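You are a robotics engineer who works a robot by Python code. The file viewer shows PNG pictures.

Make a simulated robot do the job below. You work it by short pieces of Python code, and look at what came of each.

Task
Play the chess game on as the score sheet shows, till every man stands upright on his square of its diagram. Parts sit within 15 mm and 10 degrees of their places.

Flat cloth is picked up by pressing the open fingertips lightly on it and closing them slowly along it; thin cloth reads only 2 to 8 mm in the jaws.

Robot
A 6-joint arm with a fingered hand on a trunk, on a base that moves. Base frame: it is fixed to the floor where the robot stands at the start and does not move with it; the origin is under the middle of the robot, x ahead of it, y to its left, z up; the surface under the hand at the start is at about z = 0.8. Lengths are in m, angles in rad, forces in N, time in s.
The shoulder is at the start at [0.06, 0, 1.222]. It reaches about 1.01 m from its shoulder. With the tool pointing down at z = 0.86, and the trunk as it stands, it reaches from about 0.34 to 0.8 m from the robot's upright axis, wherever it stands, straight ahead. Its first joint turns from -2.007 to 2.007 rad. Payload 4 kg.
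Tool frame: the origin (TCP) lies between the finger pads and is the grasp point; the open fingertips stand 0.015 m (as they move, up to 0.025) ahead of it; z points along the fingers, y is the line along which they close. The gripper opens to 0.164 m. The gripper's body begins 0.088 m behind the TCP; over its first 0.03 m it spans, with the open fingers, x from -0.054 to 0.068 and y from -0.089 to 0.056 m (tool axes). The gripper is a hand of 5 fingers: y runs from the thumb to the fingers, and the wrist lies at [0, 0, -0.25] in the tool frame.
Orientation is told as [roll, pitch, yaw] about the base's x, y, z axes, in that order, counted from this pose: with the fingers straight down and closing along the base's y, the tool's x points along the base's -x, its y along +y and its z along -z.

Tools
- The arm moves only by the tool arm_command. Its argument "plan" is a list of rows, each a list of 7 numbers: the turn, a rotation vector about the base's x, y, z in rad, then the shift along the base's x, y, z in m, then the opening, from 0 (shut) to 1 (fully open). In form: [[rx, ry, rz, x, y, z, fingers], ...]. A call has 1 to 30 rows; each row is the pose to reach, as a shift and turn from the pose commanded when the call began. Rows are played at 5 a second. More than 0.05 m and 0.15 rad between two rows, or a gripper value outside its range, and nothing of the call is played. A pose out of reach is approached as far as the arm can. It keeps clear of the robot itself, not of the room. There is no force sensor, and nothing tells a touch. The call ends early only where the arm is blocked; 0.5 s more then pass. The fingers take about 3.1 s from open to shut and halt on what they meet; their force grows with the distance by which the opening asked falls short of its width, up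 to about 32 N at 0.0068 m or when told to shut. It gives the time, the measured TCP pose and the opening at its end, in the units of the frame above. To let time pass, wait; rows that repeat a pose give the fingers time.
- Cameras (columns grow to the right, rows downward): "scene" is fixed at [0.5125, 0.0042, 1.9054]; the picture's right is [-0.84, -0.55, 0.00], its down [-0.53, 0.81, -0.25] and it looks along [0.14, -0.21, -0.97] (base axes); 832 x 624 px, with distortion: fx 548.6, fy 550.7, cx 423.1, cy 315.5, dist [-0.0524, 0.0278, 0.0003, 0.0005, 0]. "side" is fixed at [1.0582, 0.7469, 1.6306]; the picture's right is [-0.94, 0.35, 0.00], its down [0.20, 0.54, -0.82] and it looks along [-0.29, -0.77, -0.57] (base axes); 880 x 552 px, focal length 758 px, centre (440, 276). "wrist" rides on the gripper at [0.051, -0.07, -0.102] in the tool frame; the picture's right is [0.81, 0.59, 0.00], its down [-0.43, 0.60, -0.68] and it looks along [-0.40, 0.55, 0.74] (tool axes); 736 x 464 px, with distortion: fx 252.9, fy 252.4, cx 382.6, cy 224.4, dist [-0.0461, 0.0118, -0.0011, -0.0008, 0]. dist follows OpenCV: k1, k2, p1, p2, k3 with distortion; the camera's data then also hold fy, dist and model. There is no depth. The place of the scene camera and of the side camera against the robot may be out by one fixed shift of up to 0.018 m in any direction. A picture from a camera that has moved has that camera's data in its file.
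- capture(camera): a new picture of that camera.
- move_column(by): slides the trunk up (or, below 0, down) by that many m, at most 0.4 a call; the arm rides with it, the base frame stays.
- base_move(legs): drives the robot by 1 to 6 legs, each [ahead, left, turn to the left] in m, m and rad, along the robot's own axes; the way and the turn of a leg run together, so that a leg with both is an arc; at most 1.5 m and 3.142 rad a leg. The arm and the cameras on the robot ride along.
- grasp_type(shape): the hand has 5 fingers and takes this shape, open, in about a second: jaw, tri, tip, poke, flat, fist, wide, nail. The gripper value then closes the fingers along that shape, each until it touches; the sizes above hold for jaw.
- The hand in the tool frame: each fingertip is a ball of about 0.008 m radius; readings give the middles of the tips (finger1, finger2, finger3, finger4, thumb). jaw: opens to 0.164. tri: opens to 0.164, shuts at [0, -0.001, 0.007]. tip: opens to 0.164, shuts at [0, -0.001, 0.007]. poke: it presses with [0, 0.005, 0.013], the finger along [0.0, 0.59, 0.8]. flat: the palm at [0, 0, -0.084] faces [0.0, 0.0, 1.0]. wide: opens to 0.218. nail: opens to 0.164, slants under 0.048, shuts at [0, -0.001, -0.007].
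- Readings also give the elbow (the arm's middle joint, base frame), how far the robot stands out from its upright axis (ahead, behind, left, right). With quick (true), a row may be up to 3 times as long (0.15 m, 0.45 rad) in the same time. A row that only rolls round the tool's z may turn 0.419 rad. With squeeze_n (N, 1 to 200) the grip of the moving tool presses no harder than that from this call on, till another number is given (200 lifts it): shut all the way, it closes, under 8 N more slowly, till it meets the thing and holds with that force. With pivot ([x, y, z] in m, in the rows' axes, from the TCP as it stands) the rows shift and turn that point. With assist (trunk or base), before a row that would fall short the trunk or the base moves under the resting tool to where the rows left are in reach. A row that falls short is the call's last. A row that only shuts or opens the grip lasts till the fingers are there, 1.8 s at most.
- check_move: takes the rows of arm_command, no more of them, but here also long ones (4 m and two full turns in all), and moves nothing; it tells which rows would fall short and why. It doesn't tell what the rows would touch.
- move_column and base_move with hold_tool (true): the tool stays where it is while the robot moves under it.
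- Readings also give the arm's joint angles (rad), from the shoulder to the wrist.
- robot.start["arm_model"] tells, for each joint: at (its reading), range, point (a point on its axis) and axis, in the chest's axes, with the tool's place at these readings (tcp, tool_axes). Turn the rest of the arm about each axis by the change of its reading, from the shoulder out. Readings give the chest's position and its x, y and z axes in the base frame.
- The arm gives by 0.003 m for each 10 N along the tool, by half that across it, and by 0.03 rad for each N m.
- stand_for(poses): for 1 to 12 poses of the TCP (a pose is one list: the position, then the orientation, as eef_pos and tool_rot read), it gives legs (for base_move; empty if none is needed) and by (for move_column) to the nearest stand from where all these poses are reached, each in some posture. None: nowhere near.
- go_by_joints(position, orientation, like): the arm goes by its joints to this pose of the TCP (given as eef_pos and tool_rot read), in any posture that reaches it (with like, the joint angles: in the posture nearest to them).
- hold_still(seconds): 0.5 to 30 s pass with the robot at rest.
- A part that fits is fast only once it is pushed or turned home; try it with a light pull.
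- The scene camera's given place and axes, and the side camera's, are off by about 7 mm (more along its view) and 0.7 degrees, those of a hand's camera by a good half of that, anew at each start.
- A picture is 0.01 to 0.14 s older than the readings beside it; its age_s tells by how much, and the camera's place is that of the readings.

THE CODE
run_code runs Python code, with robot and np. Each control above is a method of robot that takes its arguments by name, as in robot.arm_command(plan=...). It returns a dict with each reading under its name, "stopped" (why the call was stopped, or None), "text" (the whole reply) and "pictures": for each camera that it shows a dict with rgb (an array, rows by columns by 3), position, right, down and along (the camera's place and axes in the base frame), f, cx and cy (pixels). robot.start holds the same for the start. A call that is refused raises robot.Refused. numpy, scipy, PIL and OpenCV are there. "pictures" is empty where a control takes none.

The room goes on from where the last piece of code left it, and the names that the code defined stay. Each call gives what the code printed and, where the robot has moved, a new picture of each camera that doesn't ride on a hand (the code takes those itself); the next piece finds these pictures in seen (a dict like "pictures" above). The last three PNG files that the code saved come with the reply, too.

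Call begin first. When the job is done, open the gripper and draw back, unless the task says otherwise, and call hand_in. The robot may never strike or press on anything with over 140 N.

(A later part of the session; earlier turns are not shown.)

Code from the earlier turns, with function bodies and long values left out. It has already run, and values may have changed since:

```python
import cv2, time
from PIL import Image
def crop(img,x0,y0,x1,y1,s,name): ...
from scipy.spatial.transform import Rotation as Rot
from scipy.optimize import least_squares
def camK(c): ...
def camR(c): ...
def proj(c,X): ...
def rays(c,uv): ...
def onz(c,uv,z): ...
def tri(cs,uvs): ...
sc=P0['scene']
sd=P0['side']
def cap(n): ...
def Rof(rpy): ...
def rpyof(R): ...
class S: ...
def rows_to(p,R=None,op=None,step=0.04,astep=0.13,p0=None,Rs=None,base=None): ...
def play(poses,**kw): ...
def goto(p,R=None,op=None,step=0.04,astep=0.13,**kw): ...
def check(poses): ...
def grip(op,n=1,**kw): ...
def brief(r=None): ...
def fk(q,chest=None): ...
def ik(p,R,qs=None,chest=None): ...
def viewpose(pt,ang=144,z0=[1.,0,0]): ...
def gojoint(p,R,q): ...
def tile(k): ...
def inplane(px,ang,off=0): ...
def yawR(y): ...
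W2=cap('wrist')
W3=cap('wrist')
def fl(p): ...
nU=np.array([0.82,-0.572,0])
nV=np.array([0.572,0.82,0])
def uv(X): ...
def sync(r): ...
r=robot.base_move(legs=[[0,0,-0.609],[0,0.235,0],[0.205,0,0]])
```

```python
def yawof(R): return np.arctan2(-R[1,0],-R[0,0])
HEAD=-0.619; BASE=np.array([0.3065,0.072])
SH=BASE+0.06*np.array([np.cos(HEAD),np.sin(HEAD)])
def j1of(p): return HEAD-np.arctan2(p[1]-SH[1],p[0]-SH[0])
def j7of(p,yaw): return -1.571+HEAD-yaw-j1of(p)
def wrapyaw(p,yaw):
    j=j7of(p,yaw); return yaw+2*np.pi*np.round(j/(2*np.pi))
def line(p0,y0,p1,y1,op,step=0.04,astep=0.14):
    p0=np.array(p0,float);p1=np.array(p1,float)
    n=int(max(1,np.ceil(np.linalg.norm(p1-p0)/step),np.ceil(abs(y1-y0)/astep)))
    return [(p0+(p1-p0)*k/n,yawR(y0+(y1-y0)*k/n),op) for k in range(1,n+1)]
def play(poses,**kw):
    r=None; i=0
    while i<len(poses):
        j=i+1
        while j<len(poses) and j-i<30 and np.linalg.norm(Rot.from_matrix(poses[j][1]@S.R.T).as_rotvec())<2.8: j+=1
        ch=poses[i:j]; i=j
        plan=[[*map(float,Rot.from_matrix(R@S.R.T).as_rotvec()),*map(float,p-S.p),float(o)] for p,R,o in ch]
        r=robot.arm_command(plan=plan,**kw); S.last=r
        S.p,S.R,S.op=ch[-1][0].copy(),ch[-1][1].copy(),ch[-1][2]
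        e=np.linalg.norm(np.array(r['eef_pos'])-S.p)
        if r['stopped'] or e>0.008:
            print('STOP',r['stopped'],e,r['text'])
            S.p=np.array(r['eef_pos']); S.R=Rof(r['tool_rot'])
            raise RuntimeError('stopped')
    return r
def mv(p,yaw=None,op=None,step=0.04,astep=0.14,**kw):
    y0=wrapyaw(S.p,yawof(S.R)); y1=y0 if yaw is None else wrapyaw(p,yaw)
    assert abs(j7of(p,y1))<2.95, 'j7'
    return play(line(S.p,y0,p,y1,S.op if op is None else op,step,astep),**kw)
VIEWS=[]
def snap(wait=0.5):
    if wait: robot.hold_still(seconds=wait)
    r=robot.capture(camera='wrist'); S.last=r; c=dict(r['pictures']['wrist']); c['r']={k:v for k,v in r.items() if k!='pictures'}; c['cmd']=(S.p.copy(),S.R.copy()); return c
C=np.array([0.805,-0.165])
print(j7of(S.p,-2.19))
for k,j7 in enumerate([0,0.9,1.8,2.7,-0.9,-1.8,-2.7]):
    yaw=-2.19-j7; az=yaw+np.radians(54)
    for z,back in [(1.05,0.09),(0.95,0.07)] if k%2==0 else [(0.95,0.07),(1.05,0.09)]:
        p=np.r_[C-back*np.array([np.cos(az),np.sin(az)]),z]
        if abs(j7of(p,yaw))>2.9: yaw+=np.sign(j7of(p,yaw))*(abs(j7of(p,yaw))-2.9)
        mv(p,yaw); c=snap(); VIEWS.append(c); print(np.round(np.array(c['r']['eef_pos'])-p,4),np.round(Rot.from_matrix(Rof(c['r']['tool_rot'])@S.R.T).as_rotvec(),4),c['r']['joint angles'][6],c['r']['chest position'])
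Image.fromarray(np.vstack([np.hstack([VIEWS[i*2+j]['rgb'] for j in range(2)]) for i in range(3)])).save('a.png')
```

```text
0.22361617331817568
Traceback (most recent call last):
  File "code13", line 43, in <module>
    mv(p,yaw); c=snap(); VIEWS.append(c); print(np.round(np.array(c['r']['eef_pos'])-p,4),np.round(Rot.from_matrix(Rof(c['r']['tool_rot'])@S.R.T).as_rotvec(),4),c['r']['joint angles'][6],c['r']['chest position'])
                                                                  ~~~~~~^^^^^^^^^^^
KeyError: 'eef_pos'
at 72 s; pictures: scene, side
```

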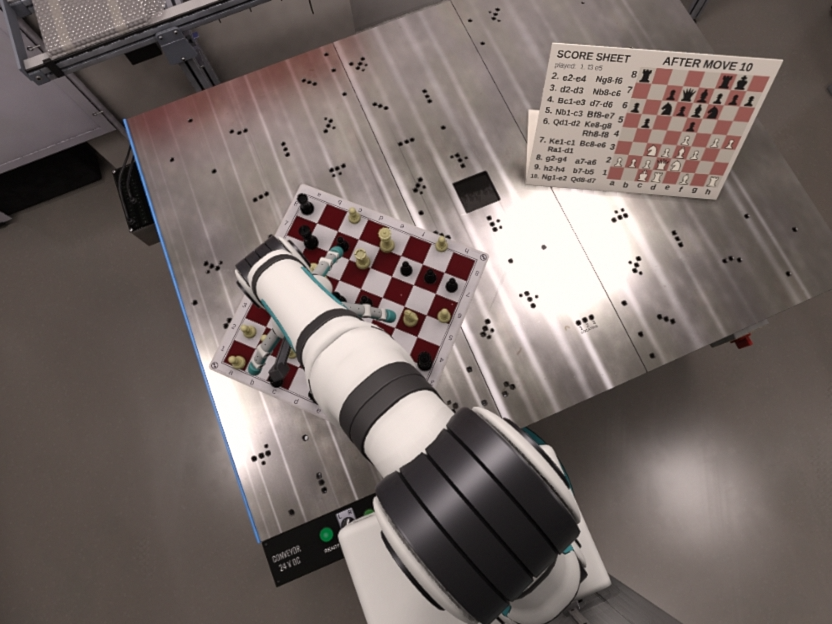

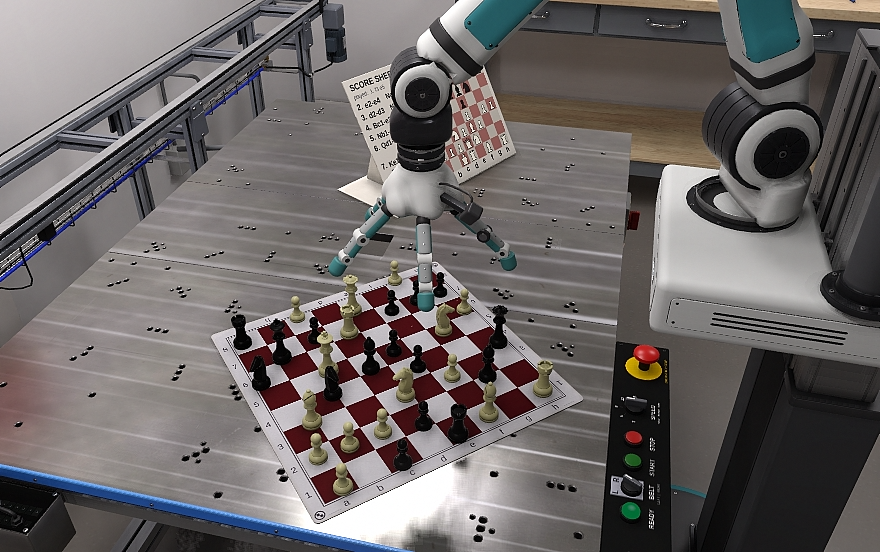

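```python
print(VIEWS[0]['r'])
def snap(wait=0.5):
    r=robot.hold_still(seconds=wait); S.last=r
    c=dict(robot.capture(camera='wrist')['pictures']['wrist']); c['r']={k:v for k,v in r.items() if k!='pictures'}; c['cmd']=(S.p.copy(),S.R.copy()); return c
VIEWS=[]
for k,j7 in enumerate([0,0.9,1.8,2.7,-0.9,-1.8,-2.7]):
    yaw=-2.19-j7; az=yaw+np.radians(54)
    for z,back in [(1.05,0.09),(0.95,0.07)] if k%2==0 else [(0.95,0.07),(1.05,0.09)]:
        p=np.r_[C-back*np.array([np.cos(az),np.sin(az)]),z]
        if abs(j7of(p,yaw))>2.9: yaw+=np.sign(j7of(p,yaw))*(abs(j7of(p,yaw))-2.9)
        mv(p,yaw); c=snap(); VIEWS.append(c); print(np.round(np.array(c['r']['eef_pos'])-p,4),np.round(Rot.from_matrix(Rof(c['r']['tool_rot'])@S.R.T).as_rotvec(),4),c['r']['joint angles'][6],c['r']['chest position'])
Image.fromarray(np.vstack([np.hstack([VIEWS[i*2+j]['rgb'] for j in range(2)]) for i in range(3)])).save('a.png')
```

```text
{'stopped': None, 'text': 'taken', 'taken': ''}
[-0.0023  0.0003  0.0004] [0.0009 0.003  0.001 ] 0.347 [0.3053, 0.0718, 1.2216]
[-0.003   0.0003  0.0015] [0.0009 0.003  0.001 ] 0.309 [0.3056, 0.0716, 1.2216]
[-0.0019 -0.0009 -0.0001] [-0.006  -0.0003 -0.002 ] 1.239 [0.3059, 0.0716, 1.2216]
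[-0.0031 -0.0003  0.0015] [-0.006  -0.0003 -0.002 ] 1.276 [0.3058, 0.0717, 1.2216]
[-0.003   0.0004  0.0014] [-0.0076  0.0026  0.0028] 2.079 [0.3071, 0.0717, 1.2218]
[-0.0032 -0.0003  0.0015] [-0.0028  0.0002  0.0038] 2.056 [0.3072, 0.0716, 1.2218]
[-0.0026 -0.0008  0.    ] [-0.0034  0.0037  0.0038] 2.85 [0.3071, 0.0713, 1.2218]
[-0.0002  0.0007 -0.0002] [-0.0034  0.0037  0.0038] 2.838 [0.307, 0.0713, 1.2218]
[-0.0031  0.      0.001 ] [ 0.0022 -0.0004 -0.    ] -0.728 [0.3067, 0.0715, 1.2218]
[-0.0032 -0.0014  0.0013] [ 0.0022 -0.0004 -0.    ] -0.728 [0.3058, 0.0723, 1.2218]
[-0.003   0.0004  0.0012] [0.0004 0.0063 0.    ] -1.728 [0.3059, 0.072, 1.2218]
[-0.0041  0.0006  0.0002] [-0.0001  0.0076 -0.001 ] -1.766 [0.3059, 0.0702, 1.222]
[-0.0023 -0.      0.0001] [-0.0016  0.0049 -0.001 ] -2.665 [0.3062, 0.07, 1.222]
[-0.0029 -0.0007  0.0004] [-0.0016  0.0049 -0.001 ] -2.63 [0.3074, 0.0709, 1.2209]
at 102 s; pictures: scene, side, a.png
```

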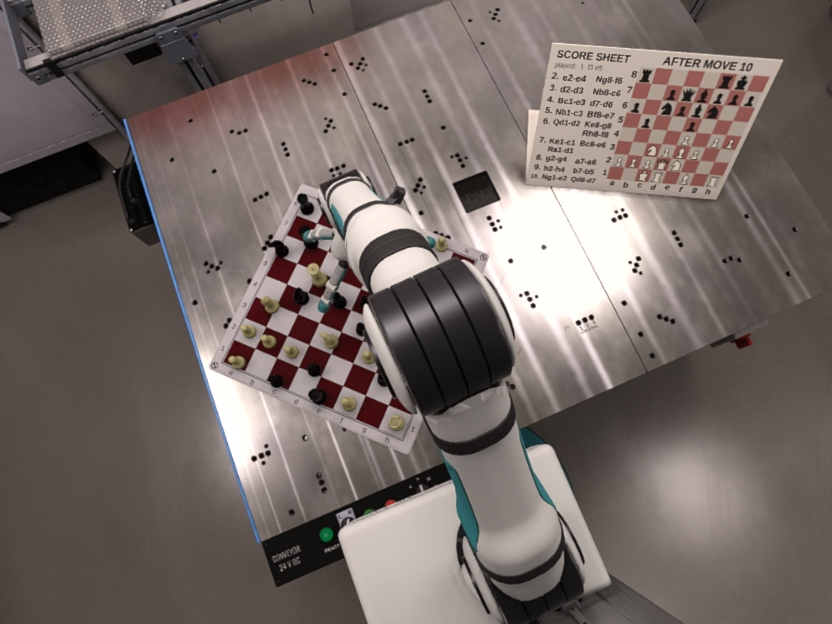

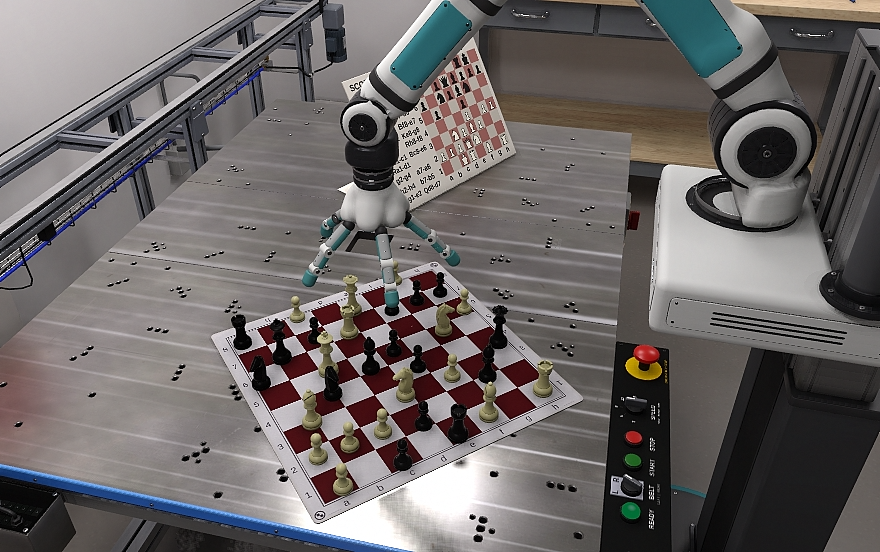

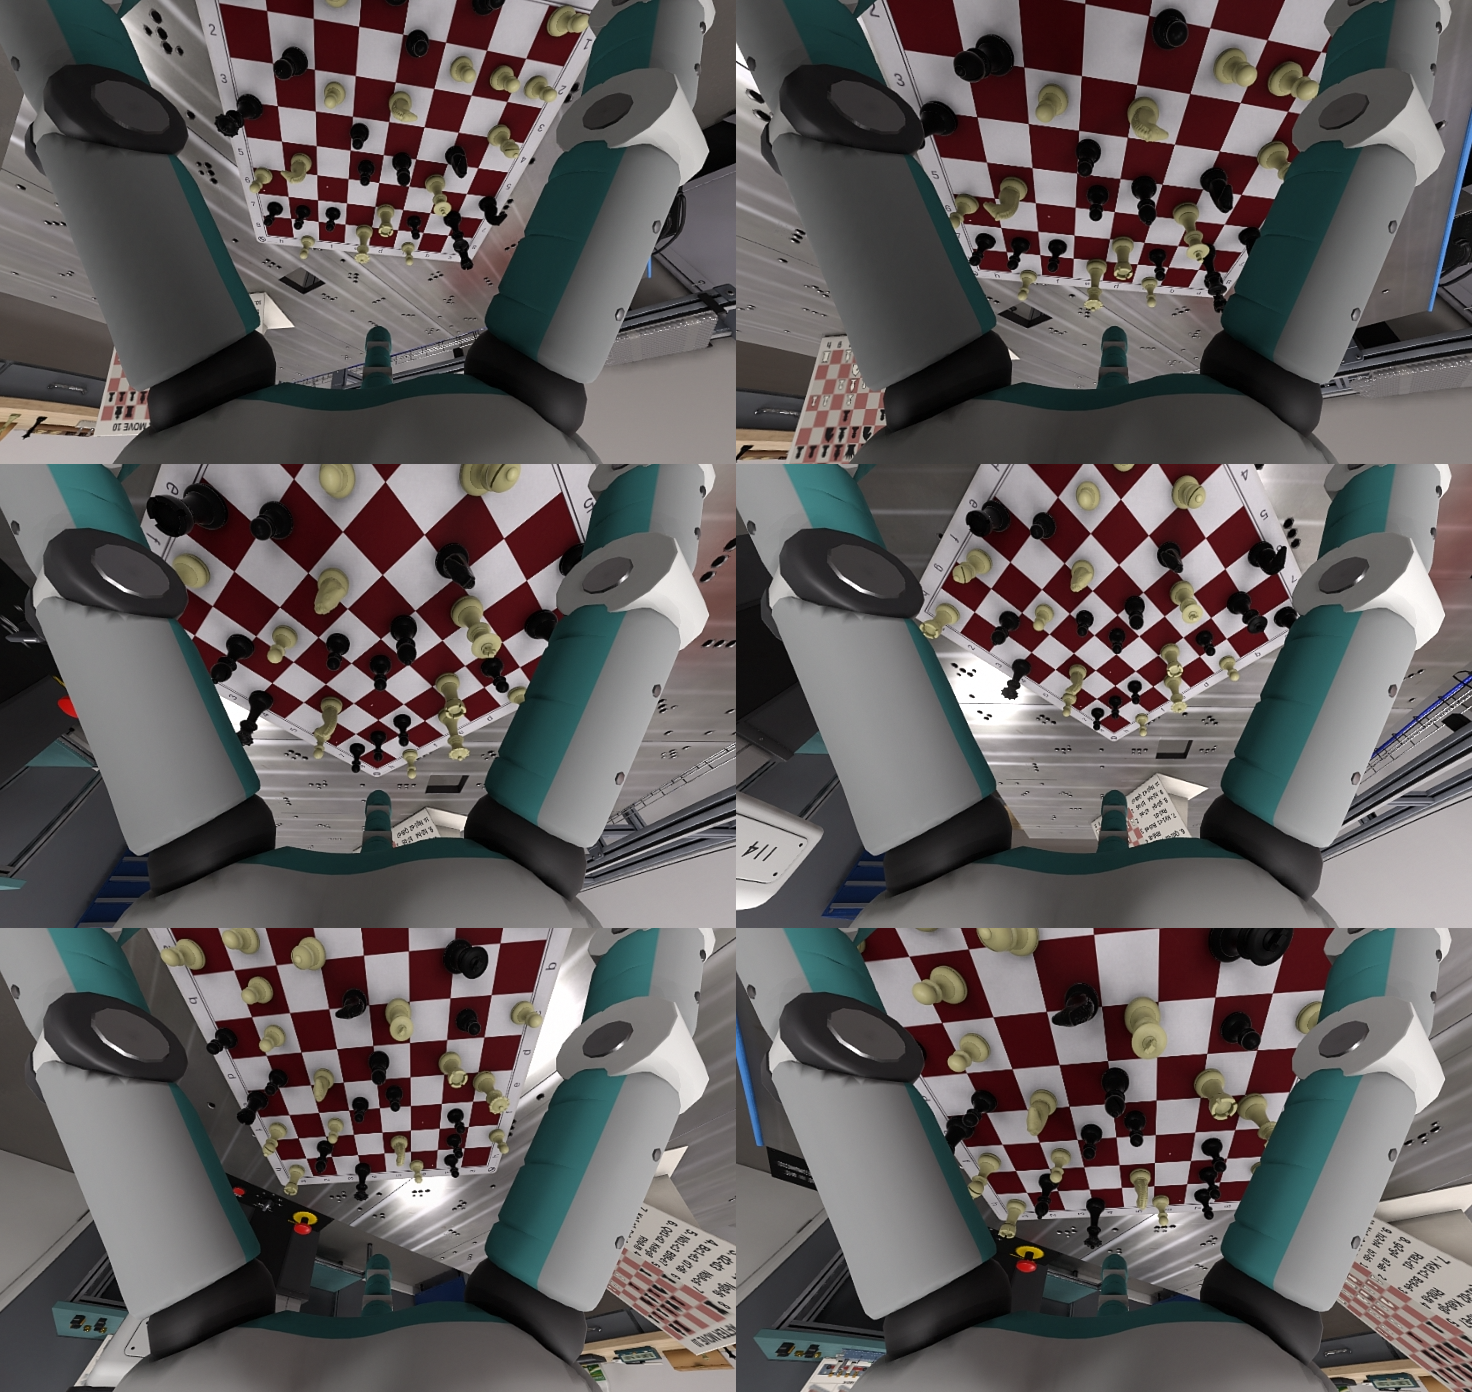

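```python
class B: pass
B.o=np.array([0.967,0.069,0.789]); B.R=Rot.from_euler('z',np.arctan2(-0.183,-0.983)).as_matrix(); B.s=0.0505
def b2w(X): X=np.atleast_2d(X); X=np.c_[X,np.zeros(len(X))] if X.shape[1]==2 else X; return X@B.R.T+B.o
def w2b(X): return (np.atleast_2d(X)-B.o)@B.R
def rectify(c,res=0.001,m=0.04,z=0.0,x0=None,x1=None,y0=None,y1=None):
    xs=np.arange(-m if x0 is None else x0,8*B.s+m if x1 is None else x1,res); ys=np.arange(-m if y0 is None else y0,8*B.s+m if y1 is None else y1,res)
    gx,gy=np.meshgrid(xs,ys); W=b2w(np.c_[gx.ravel(),gy.ravel(),np.full(gx.size,z)])
    u=proj(c,W); Y=(W-c['position'])@camR(c).T; bad=(Y[:,2]<0.02)|(np.hypot(Y[:,0],Y[:,1])>2.2*Y[:,2]); u[bad]=-100
    return cv2.remap(c['rgb'],u[:,0].reshape(gx.shape).astype('f4'),u[:,1].reshape(gx.shape).astype('f4'),cv2.INTER_CUBIC),xs,ys
def corners(c,search=14,thr=0.88):
    im,xs,ys=rectify(c); g=im[:,:,1].astype('f4'); h=7
    t=np.sign(np.arange(-h,h+1))[:,None]*np.sign(np.arange(-h,h+1))[None,:]; t=cv2.GaussianBlur(t.astype('f4'),(0,0),1.0)
    M=cv2.matchTemplate(g,t,cv2.TM_CCOEFF_NORMED); G=c['rgb'][:,:,1].astype('f4'); G=cv2.GaussianBlur(G,(0,0),0.7); out=[]
    for i in range(1,8):
        for j in range(1,8):
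            sg=-1 if (i+j)%2==0 else 1
            cx=int(round((i*B.s-xs[0])/0.001))-h; cy=int(round((j*B.s-ys[0])/0.001))-h
            sub=sg*M[cy-search:cy+search+1,cx-search:cx+search+1]; k=np.unravel_index(np.argmax(sub),sub.shape)
            if sub[k]<thr: continue
            X=np.array([xs[cx-search+k[1]+h],ys[cy-search+k[0]+h]]); u=proj(c,b2w(X))[0]
            H,Wd=G.shape
            if not(6<u[0]<Wd-7 and 6<u[1]<H-7): continue
            sc_=min(np.linalg.norm(proj(c,b2w(X+d))[0]-u) for d in ([0.007,0],[0,0.007])); w=int(np.clip(sc_,2,6))
            v=cv2.cornerSubPix(G,np.array([[u]],'f4'),(w,w),(-1,-1),(3,40,0.001))[0,0]
            if np.linalg.norm(v-u)<2.0: out.append((i,j,v[0],v[1]))
    return np.array(out).reshape(-1,4)
def pnp(c,co,s=None):
    s=s or B.s; X=np.c_[co[:,:2]*s,np.zeros(len(co))]
    Rc=camR(c)@B.R; pc=w2b(c['position'])[0]
    def mk(x): 
        R=Rot.from_rotvec(x[:3]).as_matrix()@Rc; d=dict(c); d['position']=pc+x[3:]; d['right'],d['down'],d['along']=R; return d
    s_=least_squares(lambda x:(proj(mk(x),X)-co[:,2:]).ravel(),np.zeros(6),loss='soft_l1',f_scale=0.3)
    return mk(s_.x),np.sqrt(np.mean(s_.fun**2))
for c in VIEWS+[sc,sd]:
    c['co']=corners(c); cb,e=pnp(c,c['co']); print(len(c['co']),round(e,3),np.round((b2w(cb['position'])[0]-c['position'])*1000,1))
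```

```text
40 0.144 [-0.7 -1.9 -9. ]
36 0.197 [ -0.2  -2.3 -11.3]
31 0.115 [  0.1  -3.6 -10.7]
35 0.097 [ 0.9 -2.4 -9.6]
34 0.132 [  1.9  -6.9 -10. ]
24 0.158 [  1.   -6.5 -10.5]
14 0.095 [ -0.6  -8.4 -11.1]
16 0.088 [ -1.  -10.  -11.1]
36 0.162 [ -4.2  -1.6 -10.1]
25 0.164 [ -4.8  -2.5 -10.5]
16 0.081 [ -4.9  -4.9 -10.2]
24 0.1 [-6.6 -5.3 -8.6]
18 0.07 [ -5.8 -10.2 -10.6]
17 0.122 [ -4.3  -7.9 -10. ]
46 0.12 [ -5.7 -12.    0.6]
26 0.122 [ -1.2  -4.6 -11.6]
at 102 s; pictures: none, as the robot has not moved
```

```python
def readpose(c): return np.array(c['r']['eef_pos']),Rof(c['r']['tool_rot'])
p_,R_=readpose(VIEWS[0]); 
tc0=np.mean([readpose(c)[1].T@(c['position']-readpose(c)[0]) for c in VIEWS],0); Rc0=Rot.from_matrix([camR(c)@readpose(c)[1] for c in VIEWS]).mean().as_matrix(); print(tc0,Rc0)
def fkpose(c):
    p,R,_=fk(c['r']['joint angles'],(np.array(c['r']['chest position']),np.array(c['r']['chest axes']).T)); return p,R
def solve(views,posef,fixs=None):
    cbs=[pnp(c,c['co'],1.0*0.05)[0] for c in views]
    def unpack(x):
        return B.o+x[:3],Rot.from_rotvec(x[3:6]).as_matrix()@B.R,(fixs or 0.05+x[6]),tc0+x[7:10],Rot.from_rotvec(x[10:13]).as_matrix()@Rc0
    def f(x):
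        o,Rb,s,tc,Rc=unpack(x); res=[]
        for c,cb in zip(views,cbs):
            pc=o+Rb@(cb['position']*s/0.05); Rw=camR(cb)@Rb.T
            Rt=Rw.T@Rc; pt=pc-Rt@tc; p,R=posef(c)
            res+=list((pt-p)*1000)+list(Rot.from_matrix(Rt@R.T).as_rotvec()*300)
        return np.array(res)
    s_=least_squares(f,np.zeros(13)); cov=np.linalg.pinv(s_.jac.T@s_.jac)*np.mean(s_.fun**2)
    return unpack(s_.x),s_.fun.reshape(-1,6),s_.x,np.sqrt(np.diag(cov))
np.set_printoptions(suppress=True,precision=4,linewidth=160)
for nm,pf in [('read',readpose),('cmd',lambda c:c['cmd']),('fk',fkpose)]:
    (o,Rb,s,tc,Rc),res,x,sg=solve(VIEWS,pf); print(nm,'rms',res.std(0)); print(' o',o,'rv',x[3:6],'s',s,'dtc',x[7:10],'drc',x[10:13]); print(' sig',sg)
```

```text
[ 0.05095891 -0.07012935 -0.1023666 ] [[ 8.08618976e-01  5.88332688e-01  1.66513985e-05]
 [-4.32677222e-01  5.94701437e-01 -6.77584403e-01]
 [-3.98654955e-01  5.47900401e-01  7.35445020e-01]]
read rms [0.549  0.5972 0.6435 0.4724 0.3844 0.2443]
 o [0.96   0.0761 0.8467] rv [-0.0009  0.0005  0.0286] s 0.04990544826858488 dtc [-0.0014 -0.0027 -0.0442] drc [-0.0056 -0.0259  0.0259]
 sig [0.0032 0.0022 0.0426 0.0004 0.0004 0.0132 0.0001 0.0018 0.0013 0.0427 0.0004 0.0089 0.0097]
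cmd rms [0.5598 0.5302 0.5274 0.6509 0.6838 0.5652]
 o [0.9679 0.0738 0.8599] rv [ 0.0008 -0.0022  0.0097] s 0.04998237054119586 dtc [ 0.0009 -0.0015 -0.0578] drc [-0.0059 -0.0159  0.0104]
 sig [0.0037 0.0026 0.0502 0.0005 0.0005 0.0155 0.0002 0.0021 0.0016 0.0502 0.0005 0.0105 0.0115]
fk rms [0.562  0.5659 0.3509 0.3759 0.4161 0.1897]
 o [0.9618 0.0756 0.913 ] rv [-0.0003 -0.0001  0.0213] s 0.04995308851057729 dtc [ 0.0001 -0.0017 -0.1102] drc [-0.006  -0.0214  0.0209]
 sig [0.0028 0.0019 0.0366 0.0004 0.0004 0.0114 0.0001 0.0016 0.0012 0.0367 0.0004 0.0077 0.0084]
at 102 s; pictures: none, as the robot has not moved
```

```python
B.s=0.05; B.o=np.array([0.9685,0.0735,0.800]); B.R=Rot.from_rotvec([0,0,0.005]).as_matrix()@B.R
def lookpose(tgt,dist,yaw,tilt,roll=0,row=20):
    # tilt>0: camera looks more steeply down; row: degrees above image centre at which the target lies
    az=yaw+np.radians(54); h=np.array([np.cos(az),np.sin(az),0]); s=np.array([-np.sin(az),np.cos(az),0])
    R=Rot.from_rotvec(h*roll).as_matrix()@Rot.from_rotvec(s*tilt).as_matrix()@yawR(yaw)
    a=np.radians(row); d=R@Rc0.T@np.array([0,-np.sin(a),np.cos(a)])
    pc=np.array(tgt)-dist*d; return pc-R@tc0,R
cand=[]
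for tgt,yaw,tilt,roll in [((0.78,-0.2),-2.19+1.9,0.5,0),((0.8,-0.2),-2.19+0.9,0.0,0.55),((0.8,-0.2),-2.19+0.9,0.0,-0.55),((0.85,-0.15),-2.19+0.6,-0.45,0),((0.75,-0.12),-2.19+0.6,0.6,0),((0.8,-0.15),-2.19-0.9,0.6,0),((0.8,-0.15),-2.19-0.9,-0.4,0),((0.8,-0.15),-2.19-0.9,0,0.5),((0.8,-0.15),-2.19-0.9,0.1,-0.5),((0.8,-0.15),-2.19-2.0,0.3,0.4)]:
    for dist in np.arange(0.3,0.7,0.01):
        p,R=lookpose((*tgt,0.8),dist,yaw,tilt,roll,row=12)
        tips=p+np.array(S.last['fingertips'])@R.T
        if tips[:,2].min()>0.96: break
    q,e,m=ik(p,R,[j1of(p),0.3,0,1.8,0,1.0,j7of(p,yaw)]); print(np.round(p,3),round(dist,2),q,round(e,4),round(m,2)); cand.append((p,R,yaw,e,m))
```

```text
[ 0.792 -0.191  1.008] 0.34 [-0.336   0.6239  0.      1.7247 -0.4373  1.1432 -1.3091] 0.0 0.27
[ 0.64  -0.281  1.013] 0.41 [ 0.4534  0.5186  0.      1.9131  0.4476  1.1366 -1.6329] 0.0 0.28
[ 0.73  -0.035  1.013] 0.41 [-0.7408  0.3567  0.      2.1818 -0.603   0.9652  0.2819] 0.0 0.38
[0.649 0.002 0.994] 0.45 [-0.7708 -0.0738  0.      2.8095 -1.3347  0.3267  1.4406] 0.0 -0.24
[ 0.78  -0.142  1.026] 0.36 [-0.1614  0.7184  0.      1.5444  0.1081  1.4694 -0.4825] 0.0 -0.06
[ 0.78  -0.181  1.026] 0.36 [0.1509 0.4686 0.     1.9781 0.738  0.9708 0.235 ] 0.0 0.44
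[0.919 0.033 0.989] 0.42 [-0.7449  0.7962  0.      1.4422 -0.3263  1.1873  1.8118] 0.0 0.23
[0.768 0.005 1.005] 0.39 [-0.7272  0.147   0.      2.511  -1.3208  0.3185  2.8725] 0.0 0.05
[ 0.946 -0.14   1.013] 0.39 [-0.2492  1.1148  0.      0.8226  0.1987  1.6731  1.1475] 0.0 -0.26
[ 0.84  -0.066  1.009] 0.36 [-0.6147  0.3502  0.      2.1833 -0.9422  0.5173  3.3685] 0.0 -0.37
at 102 s; pictures: none, as the robot has not moved
```

```python
for p,R,yaw,e,m in cand:
    if m<0.2: continue
    up=np.r_[p[:2],1.06]; mv(np.r_[S.p[:2],1.06]); mv(up,yaw)
    ps=rows_to(p,R); ck=check(ps)
    if 'every row' not in ck['text']: print(ck['text']); continue
    play(ps); c=snap(); c['co']=corners(c); print(len(c['co']),pnp(c,c['co'])[1]); VIEWS.append(c)
    goto(up,yawR(yaw))
for c in VIEWS: c['co']=corners(c)
for nm,pf in [('read',readpose),('cmd',lambda c:c['cmd']),('fk',fkpose)]:
    (o,Rb,s,tc,Rc),res,x,sg=solve(VIEWS,pf); print(nm,'rms',res.std(0)); print(' o',o,'rv',x[3:6],'s',s,'dtc',x[7:10],'drc',x[10:13]); print(' sig',sg)
```

```text
43 0.1413143211794825
34 0.1917822339123464
36 0.17489698157263114
44 0.11871972227465621
21 0.17193173913750504
read rms [0.5916 0.5958 0.6913 0.3306 0.249  0.298 ]
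 o [0.968  0.0705 0.8024] rv [-0.0005 -0.     -0.01  ] s 0.049879518001716354 dtc [0.0028 0.0008 0.0002] drc [-0.0062 -0.0036  0.0015]
 sig [0.0005 0.0006 0.0004 0.0004 0.0004 0.0011 0.0001 0.0003 0.0003 0.0008 0.0004 0.0008 0.0009]
cmd rms [0.4726 0.4312 0.4998 0.5526 0.6504 0.529 ]
 o [0.9709 0.0714 0.8029] rv [ 0.001  -0.0018 -0.0092] s 0.049970829583654536 dtc [ 0.0026  0.0001 -0.0008] drc [-0.0066 -0.0068  0.0004]
 sig [0.0005 0.0006 0.0005 0.0004 0.0004 0.0012 0.0001 0.0003 0.0004 0.0009 0.0004 0.0008 0.001 ]
fk rms [0.5884 0.6323 0.6191 0.2854 0.2494 0.2546]
 o [0.9675 0.0719 0.8017] rv [ 0.     -0.0004 -0.008 ] s 0.04999071084812638 dtc [0.0029 0.0006 0.0008] drc [-0.0067 -0.0051  0.0029]
 sig [0.0004 0.0005 0.0004 0.0003 0.0004 0.0011 0.0001 0.0003 0.0003 0.0008 0.0004 0.0008 0.0009]
at 132 s; pictures: scene, side
```

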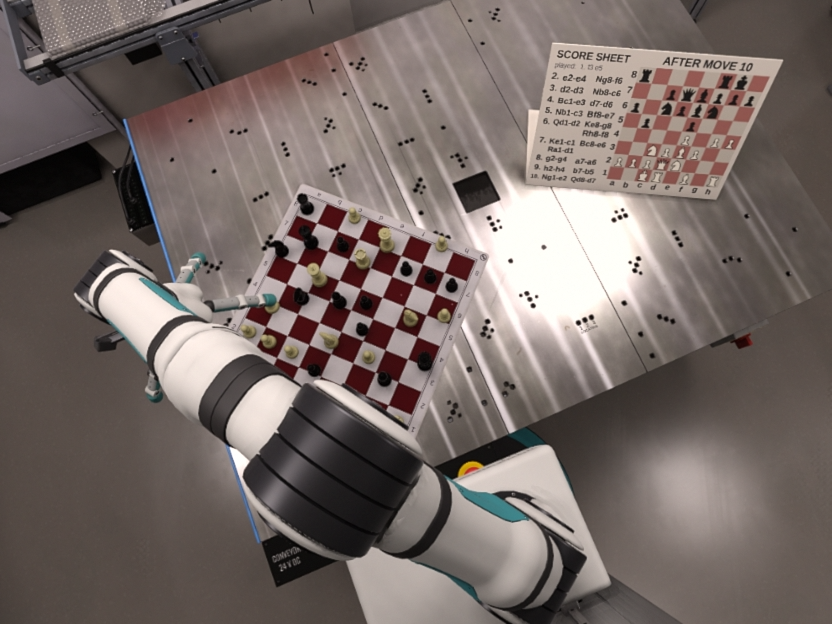

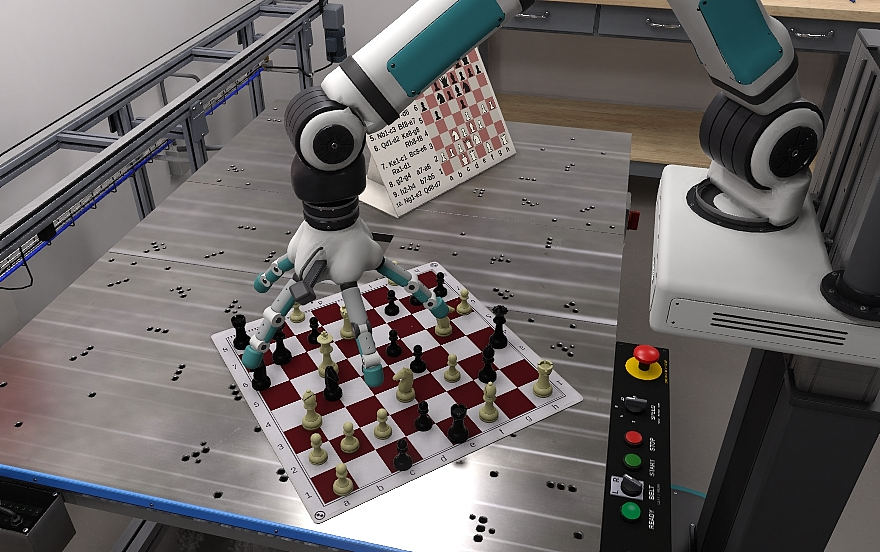

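```python
sols=[solve(VIEWS,pf,0.05) for pf in (readpose,fkpose,lambda c:c['cmd'])]
TC=np.mean([s[0][3] for s in sols],0); RC=Rot.from_matrix([s[0][4] for s in sols]).mean().as_matrix(); print(TC)
def toolb(cb):
    Rt=camR(cb).T@RC; return cb['position']-Rt@TC,Rt
for c in VIEWS+[sc,sd]:
    c['co']=corners(c); c['b']=pnp(c,c['co'])[0]
# board pose in my command frame (level, yaw only)
def f(x):
    Rb=Rot.from_euler('z',x[3]).as_matrix(); return np.concatenate([x[:3]+Rb@toolb(c['b'])[0]-c['cmd'][0] for c in VIEWS])
s_=least_squares(f,[0.97,0.07,0.8,-2.96]); print(s_.x,s_.fun.reshape(-1,3).std(0))
B.o=s_.x[:3]; B.R=Rot.from_euler('z',s_.x[3]).as_matrix(); B.yaw=s_.x[3]
print('rot err',np.mean([Rot.from_matrix(B.R@toolb(c['b'])[1]@c['cmd'][1].T).as_rotvec() for c in VIEWS],0))
def fixcam(c):
    p,R=c['cmd']; c['position']=p+R@TC; c['right'],c['down'],c['along']=RC@R.T; return c
def snapb(wait=0.5,search=6):
    c=fixcam(snap(wait)); c['co']=corners(c,search)
    if len(c['co'])>=6: c['b'],c['e']=pnp(c,c['co'])
    else:
        d=dict(c); d['position']=w2b(c['position'])[0]; d['right'],d['down'],d['along']=camR(c)@B.R; c['b']=d; c['e']=-1
    return c
cand=[]
for tb,azb in [((0.26,0.03),90),((0.05,0.08),20),((0.22,0.35),-90),((0.1,0.25),0),((0.36,0.22),180),((0.3,0.33),-130)]:
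    yaw=np.radians(azb)+B.yaw-np.radians(54); tg=b2w([[*tb,0.03]])[0]
    p,R=lookpose(tg,0.25,yaw,-0.45,0,row=12)
    tips=p+np.array(S.last['fingertips'])@R.T; p[2]+=max(0,0.93-tips[:,2].min())
    yaw=wrapyaw(p,yaw)
    q,e,m=ik(p,R,[j1of(p),0.3,0,1.8,0,1.0,j7of(p,yaw)]); print(np.round(p,3),np.round(w2b(p+R@TC),3),q,round(e,4),round(m,2)); cand.append((p,R,yaw,e,m))
```

```text
code16:19: RuntimeWarning: invalid value encountered in sqrt
  return unpack(s_.x),s_.fun.reshape(-1,6),s_.x,np.sqrt(np.diag(cov))
[ 0.0538 -0.0698 -0.1026]
[ 0.9709  0.0712  0.8016 -2.9627] [0.0005 0.0005 0.0005]
rot err [-0.0009  0.0016 -0.0009]
[0.705 0.08  0.961] [[ 0.257 -0.18   0.213]] [-1.0392  0.357   0.      2.3592 -0.7376  0.6788  1.8249] 0.0 0.21
[1.01  0.027 0.961] [[-0.148  0.011  0.213]] [-0.6755  1.3305  0.      0.5359 -0.199   1.6774  2.0612] 0.0 -0.26
[ 0.832 -0.397  0.961] [[0.223 0.56  0.213]] [ 0.2115  1.2345  0.      0.7199  0.2358  1.575  -3.2544] 0.0 -0.25
[ 1.001 -0.177  0.961] [[-0.11   0.253  0.213]] [-0.3639  1.5004  0.      0.2062 -0.1903  1.7964  2.0659] 0.0118 -0.38
[ 0.571 -0.225  0.961] [[0.57  0.217 0.213]] [ 0.5836  0.2617  0.      2.5323  1.0794  0.5085 -3.0103] 0.0 -0.01
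[ 0.692 -0.381  0.961] [[0.437 0.489 0.213]] [ 0.4497  0.7777  0.      1.584   0.4391  1.0704 -3.0186] 0.0 -0.02
at 132 s; pictures: none, as the robot has not moved
```

```python
init=[('bR',428,155),('wP',618,190),('wQ',748,302),('wP',967,300),('bK',445,290),('bP',571,304),('wR',653,370),('bP',826,400),('bP',920,431),('bP',1006,465),('bN',326,323),('wK',479,438),('bN',408,513),('bB',558,528),('bP',665,535),('wN',842,598),('wP',976,586),('wB',288,546),('bP',649,640),('wP',200,647),('wP',279,688),('wP',368,728),('wN',525,686),('wP',674,749),('bQ',899,772),('wP',155,770),('bP',307,846),('bP',457,802),('bR',476,908),('bB',737,838),('wB',597,937),('wR',785,1011)]
PC=[]
for t,u,v in init:
    X=onz(sc['b'],[[(u+.5)/4-.5+200,(v+.5)/4-.5+170]],0.007)[0]; PC.append(dict(t=t,xy=X[:2].copy()))
def sqname(xy): return 'abcdefgh'[int(np.clip(xy[0]//0.05,0,7))]+str(int(np.clip(xy[1]//0.05,0,7))+1)
def sqxy(n): return np.array([(ord(n[0])-97+.5)*0.05,(int(n[1])-.5)*0.05])
for i,p in enumerate(PC): print(i,p['t'],sqname(p['xy']),np.round((p['xy']-sqxy(sqname(p['xy'])))*1000,1))
def vrect(cb,xy,res=0.00025,hw=0.025,z0=-0.015,z1=0.1,nrm=None):
    d=np.array(xy)-cb['position'][:2] if nrm is None else np.array(nrm); d=d/np.linalg.norm(d); e=np.array([d[1],-d[0],0])
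    gx,gz=np.meshgrid(np.arange(-hw,hw,res),np.arange(z1,z0,-res)); X=np.r_[xy,0]+gx.reshape(-1,1)*e+gz.reshape(-1,1)*np.array([0,0,1.])
    u=proj(cb,X); return cv2.remap(cb['rgb'],u[:,0].reshape(gx.shape).astype('f4'),u[:,1].reshape(gx.shape).astype('f4'),cv2.INTER_CUBIC)
def grid(im,res=0.00025,z1=0.1):
    im=im.copy()
    for z in range(0,100,10):
        y=int((z1-z/1000)/res); cv2.line(im,(0,y),(12,y),(0,255,0),1); cv2.putText(im,str(z),(0,y-2),0,0.35,(0,255,0))
    return im
Image.fromarray(np.vstack([np.hstack([grid(vrect(sd['b'],PC[i]['xy'])) for i in L]) for L in ([25,3,31,30,2,11,22,15],[26,9,28,29,24,4,10,12])])).save('a.png')
```

```text
0 bR a8 [-7.6 -4.3]
1 wP c8 [-2.3 15.9]
2 wQ e8 [-10.9 -17. ]
3 wP g8 [-2.9 28.3]
4 bK b7 [-15. -22.]
5 bP c7 [ 1.5 -3.7]
6 wR d7 [  7.5 -21.2]
7 bP f7 [-0.9 -2. ]
8 bP g7 [1.6 1. ]
9 bP h7 [0.3 0.8]
10 bN a6 [-16.5 -13.2]
11 wK c5 [-12.4   9.5]
12 bN b4 [20.4  8.2]
13 bB d5 [ -3.2 -19.4]
14 bP e5 [ 0.2 -1.6]
15 wN g5 [-1.5  2.3]
16 wP h6 [ 10.1 -15.6]
17 wB a3 [19.6 18.2]
18 bP e4 [15.2 -5.8]
19 wP a2 [0.9 2.3]
20 wP b2 [-1.3 -1.3]
21 wP c2 [ 0.5 -2.5]
22 wN d3 [16. -2.]
23 wP f3 [-0.1 -2.7]
24 bQ h4 [ 10.1 -20.1]
25 wP a1 [  8.4 -14. ]
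26 bP c1 [ -2.1 -18.8]
27 bP d2 [  9.  -19.4]
28 bR e1 [ -9.6 -14. ]
29 bB g2 [-2.5 18.1]
30 wB f1 [ 2.5 -3.8]
31 wR h1 [ 3.3 -1.3]
at 132 s; pictures: a.png
```

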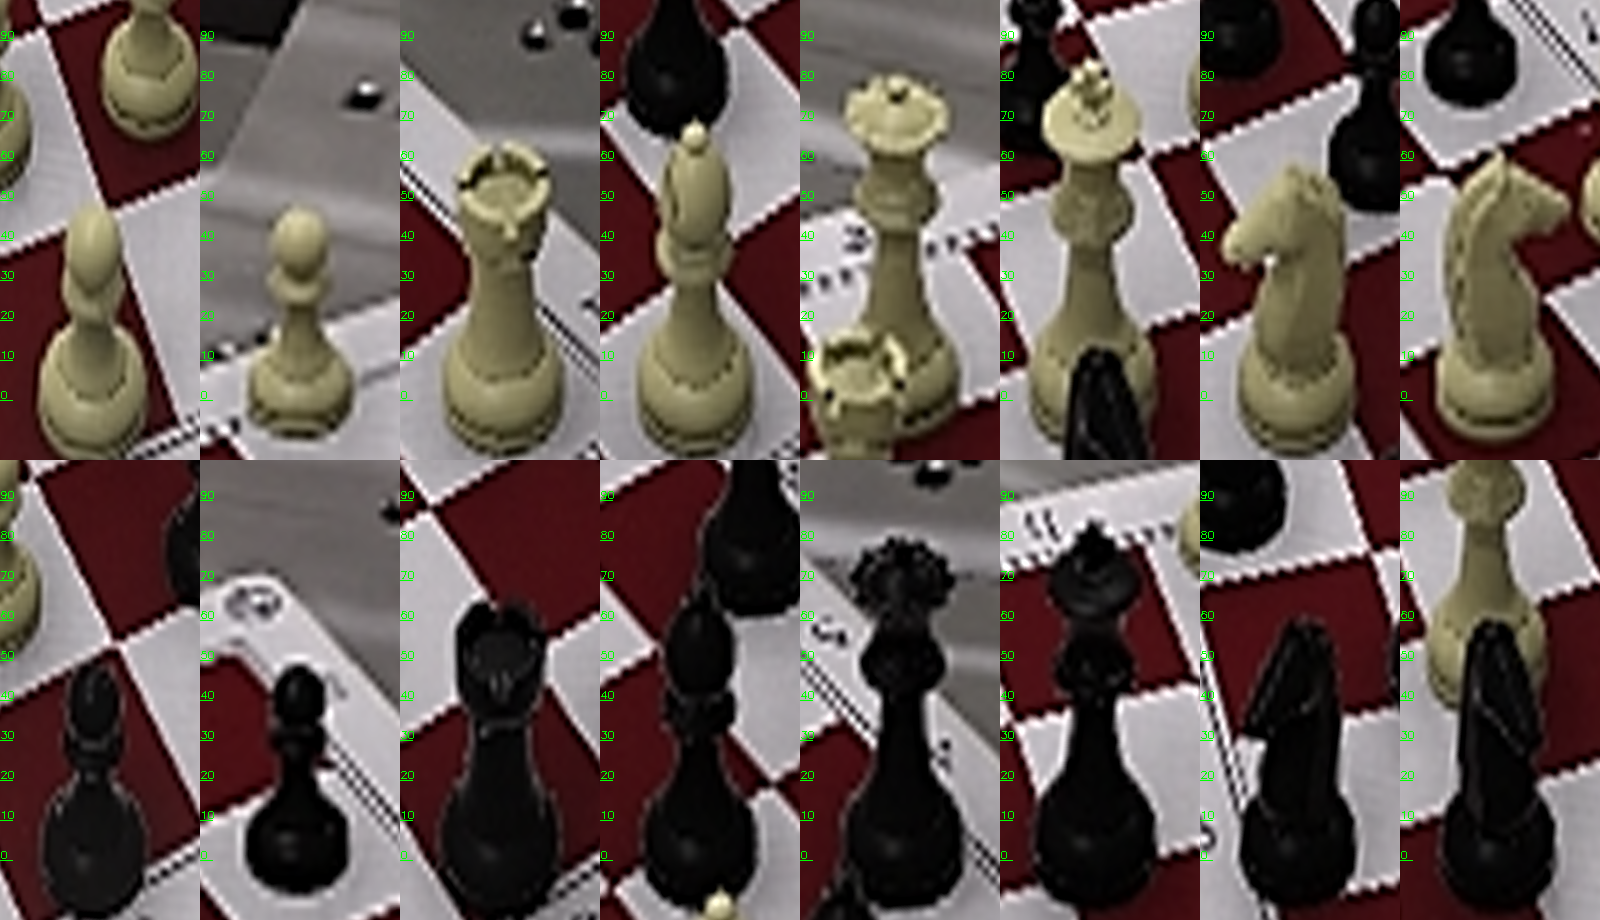

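```python
def bw(xy,z): return b2w([[xy[0],xy[1],z]])[0]
def viewat(xy,yaw,h=0.135,back=0.04):
    az=yaw+np.radians(54); p=bw(xy,h)-back*np.array([np.cos(az),np.sin(az),0]); return p
SURV=[]
for yaw,tl in [(-2.19-1.6,[(0.1,0.1),(0.1,0.3),(0.3,0.3),(0.3,0.1)]),(-2.19+0.3,[(0.3,0.1),(0.1,0.1),(0.1,0.3),(0.3,0.3)]),(-2.19+2.2,[(0.3,0.3),(0.1,0.3),(0.1,0.1),(0.3,0.1)])]:
    for xy in tl:
        p=viewat(xy,yaw); yy=yaw
        if abs(j7of(p,yy))>2.85: yy+=np.sign(j7of(p,yy))*(abs(j7of(p,yy))-2.85)
        q,e,m=ik(p,yawR(yy),[j1of(p),0.3,0,1.8,0,1.0,j7of(p,yy)])
        if e>1e-4 or m<0.05: print('skip',xy,q); continue
        mv(p,yy); c=snapb(); SURV.append(c); pt,Rt=toolb(c['b']); print(len(c['co']),round(c['e'],2),np.round((b2w(pt)[0]-p)*1000,1))
def masks(rgb):
    f=cv2.GaussianBlur(rgb.astype('f4'),(0,0),0.5); R,G,Bl=f[...,0],f[...,1],f[...,2]
    white=np.minimum((G-Bl)/(G+25)/0.22,(G/(R+5)-0.45)/0.4)
    black=1-(np.maximum(R,G)-12)/60
    return np.clip(white,0,1),np.clip(black,0,1)
L=[]
for c in [SURV[0],SURV[5]]:
    w,b=masks(c['rgb']); L.append(np.hstack([c['rgb'],np.dstack([w*255,b*255,b*255]).astype('u1')]))
w,b=masks(sd['rgb'][245:530,150:886]); 
Image.fromarray(np.vstack(L)).save('a.png')
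```

```text
31 0.18 [-0.3  0.  -0.8]
24 0.15 [-0.4 -0.2  0.1]
19 0.15 [-0.9  1.4 -0.2]
18 0.19 [ 0.3  0.4 -0. ]
32 0.21 [-0.   0.4 -0. ]
22 0.13 [ 0.6 -1.1 -1.2]
15 0.11 [ 1.1 -0.3 -1.2]
17 0.11 [-0.3  1.3 -0.3]
31 0.19 [-0.3 -0.8 -1. ]
20 0.12 [ 0.2  0.4 -1.1]
12 0.13 [-0.1  0.3 -0.9]
23 0.19 [0.4 1.  0.6]
at 160 s; pictures: scene, side, a.png
```

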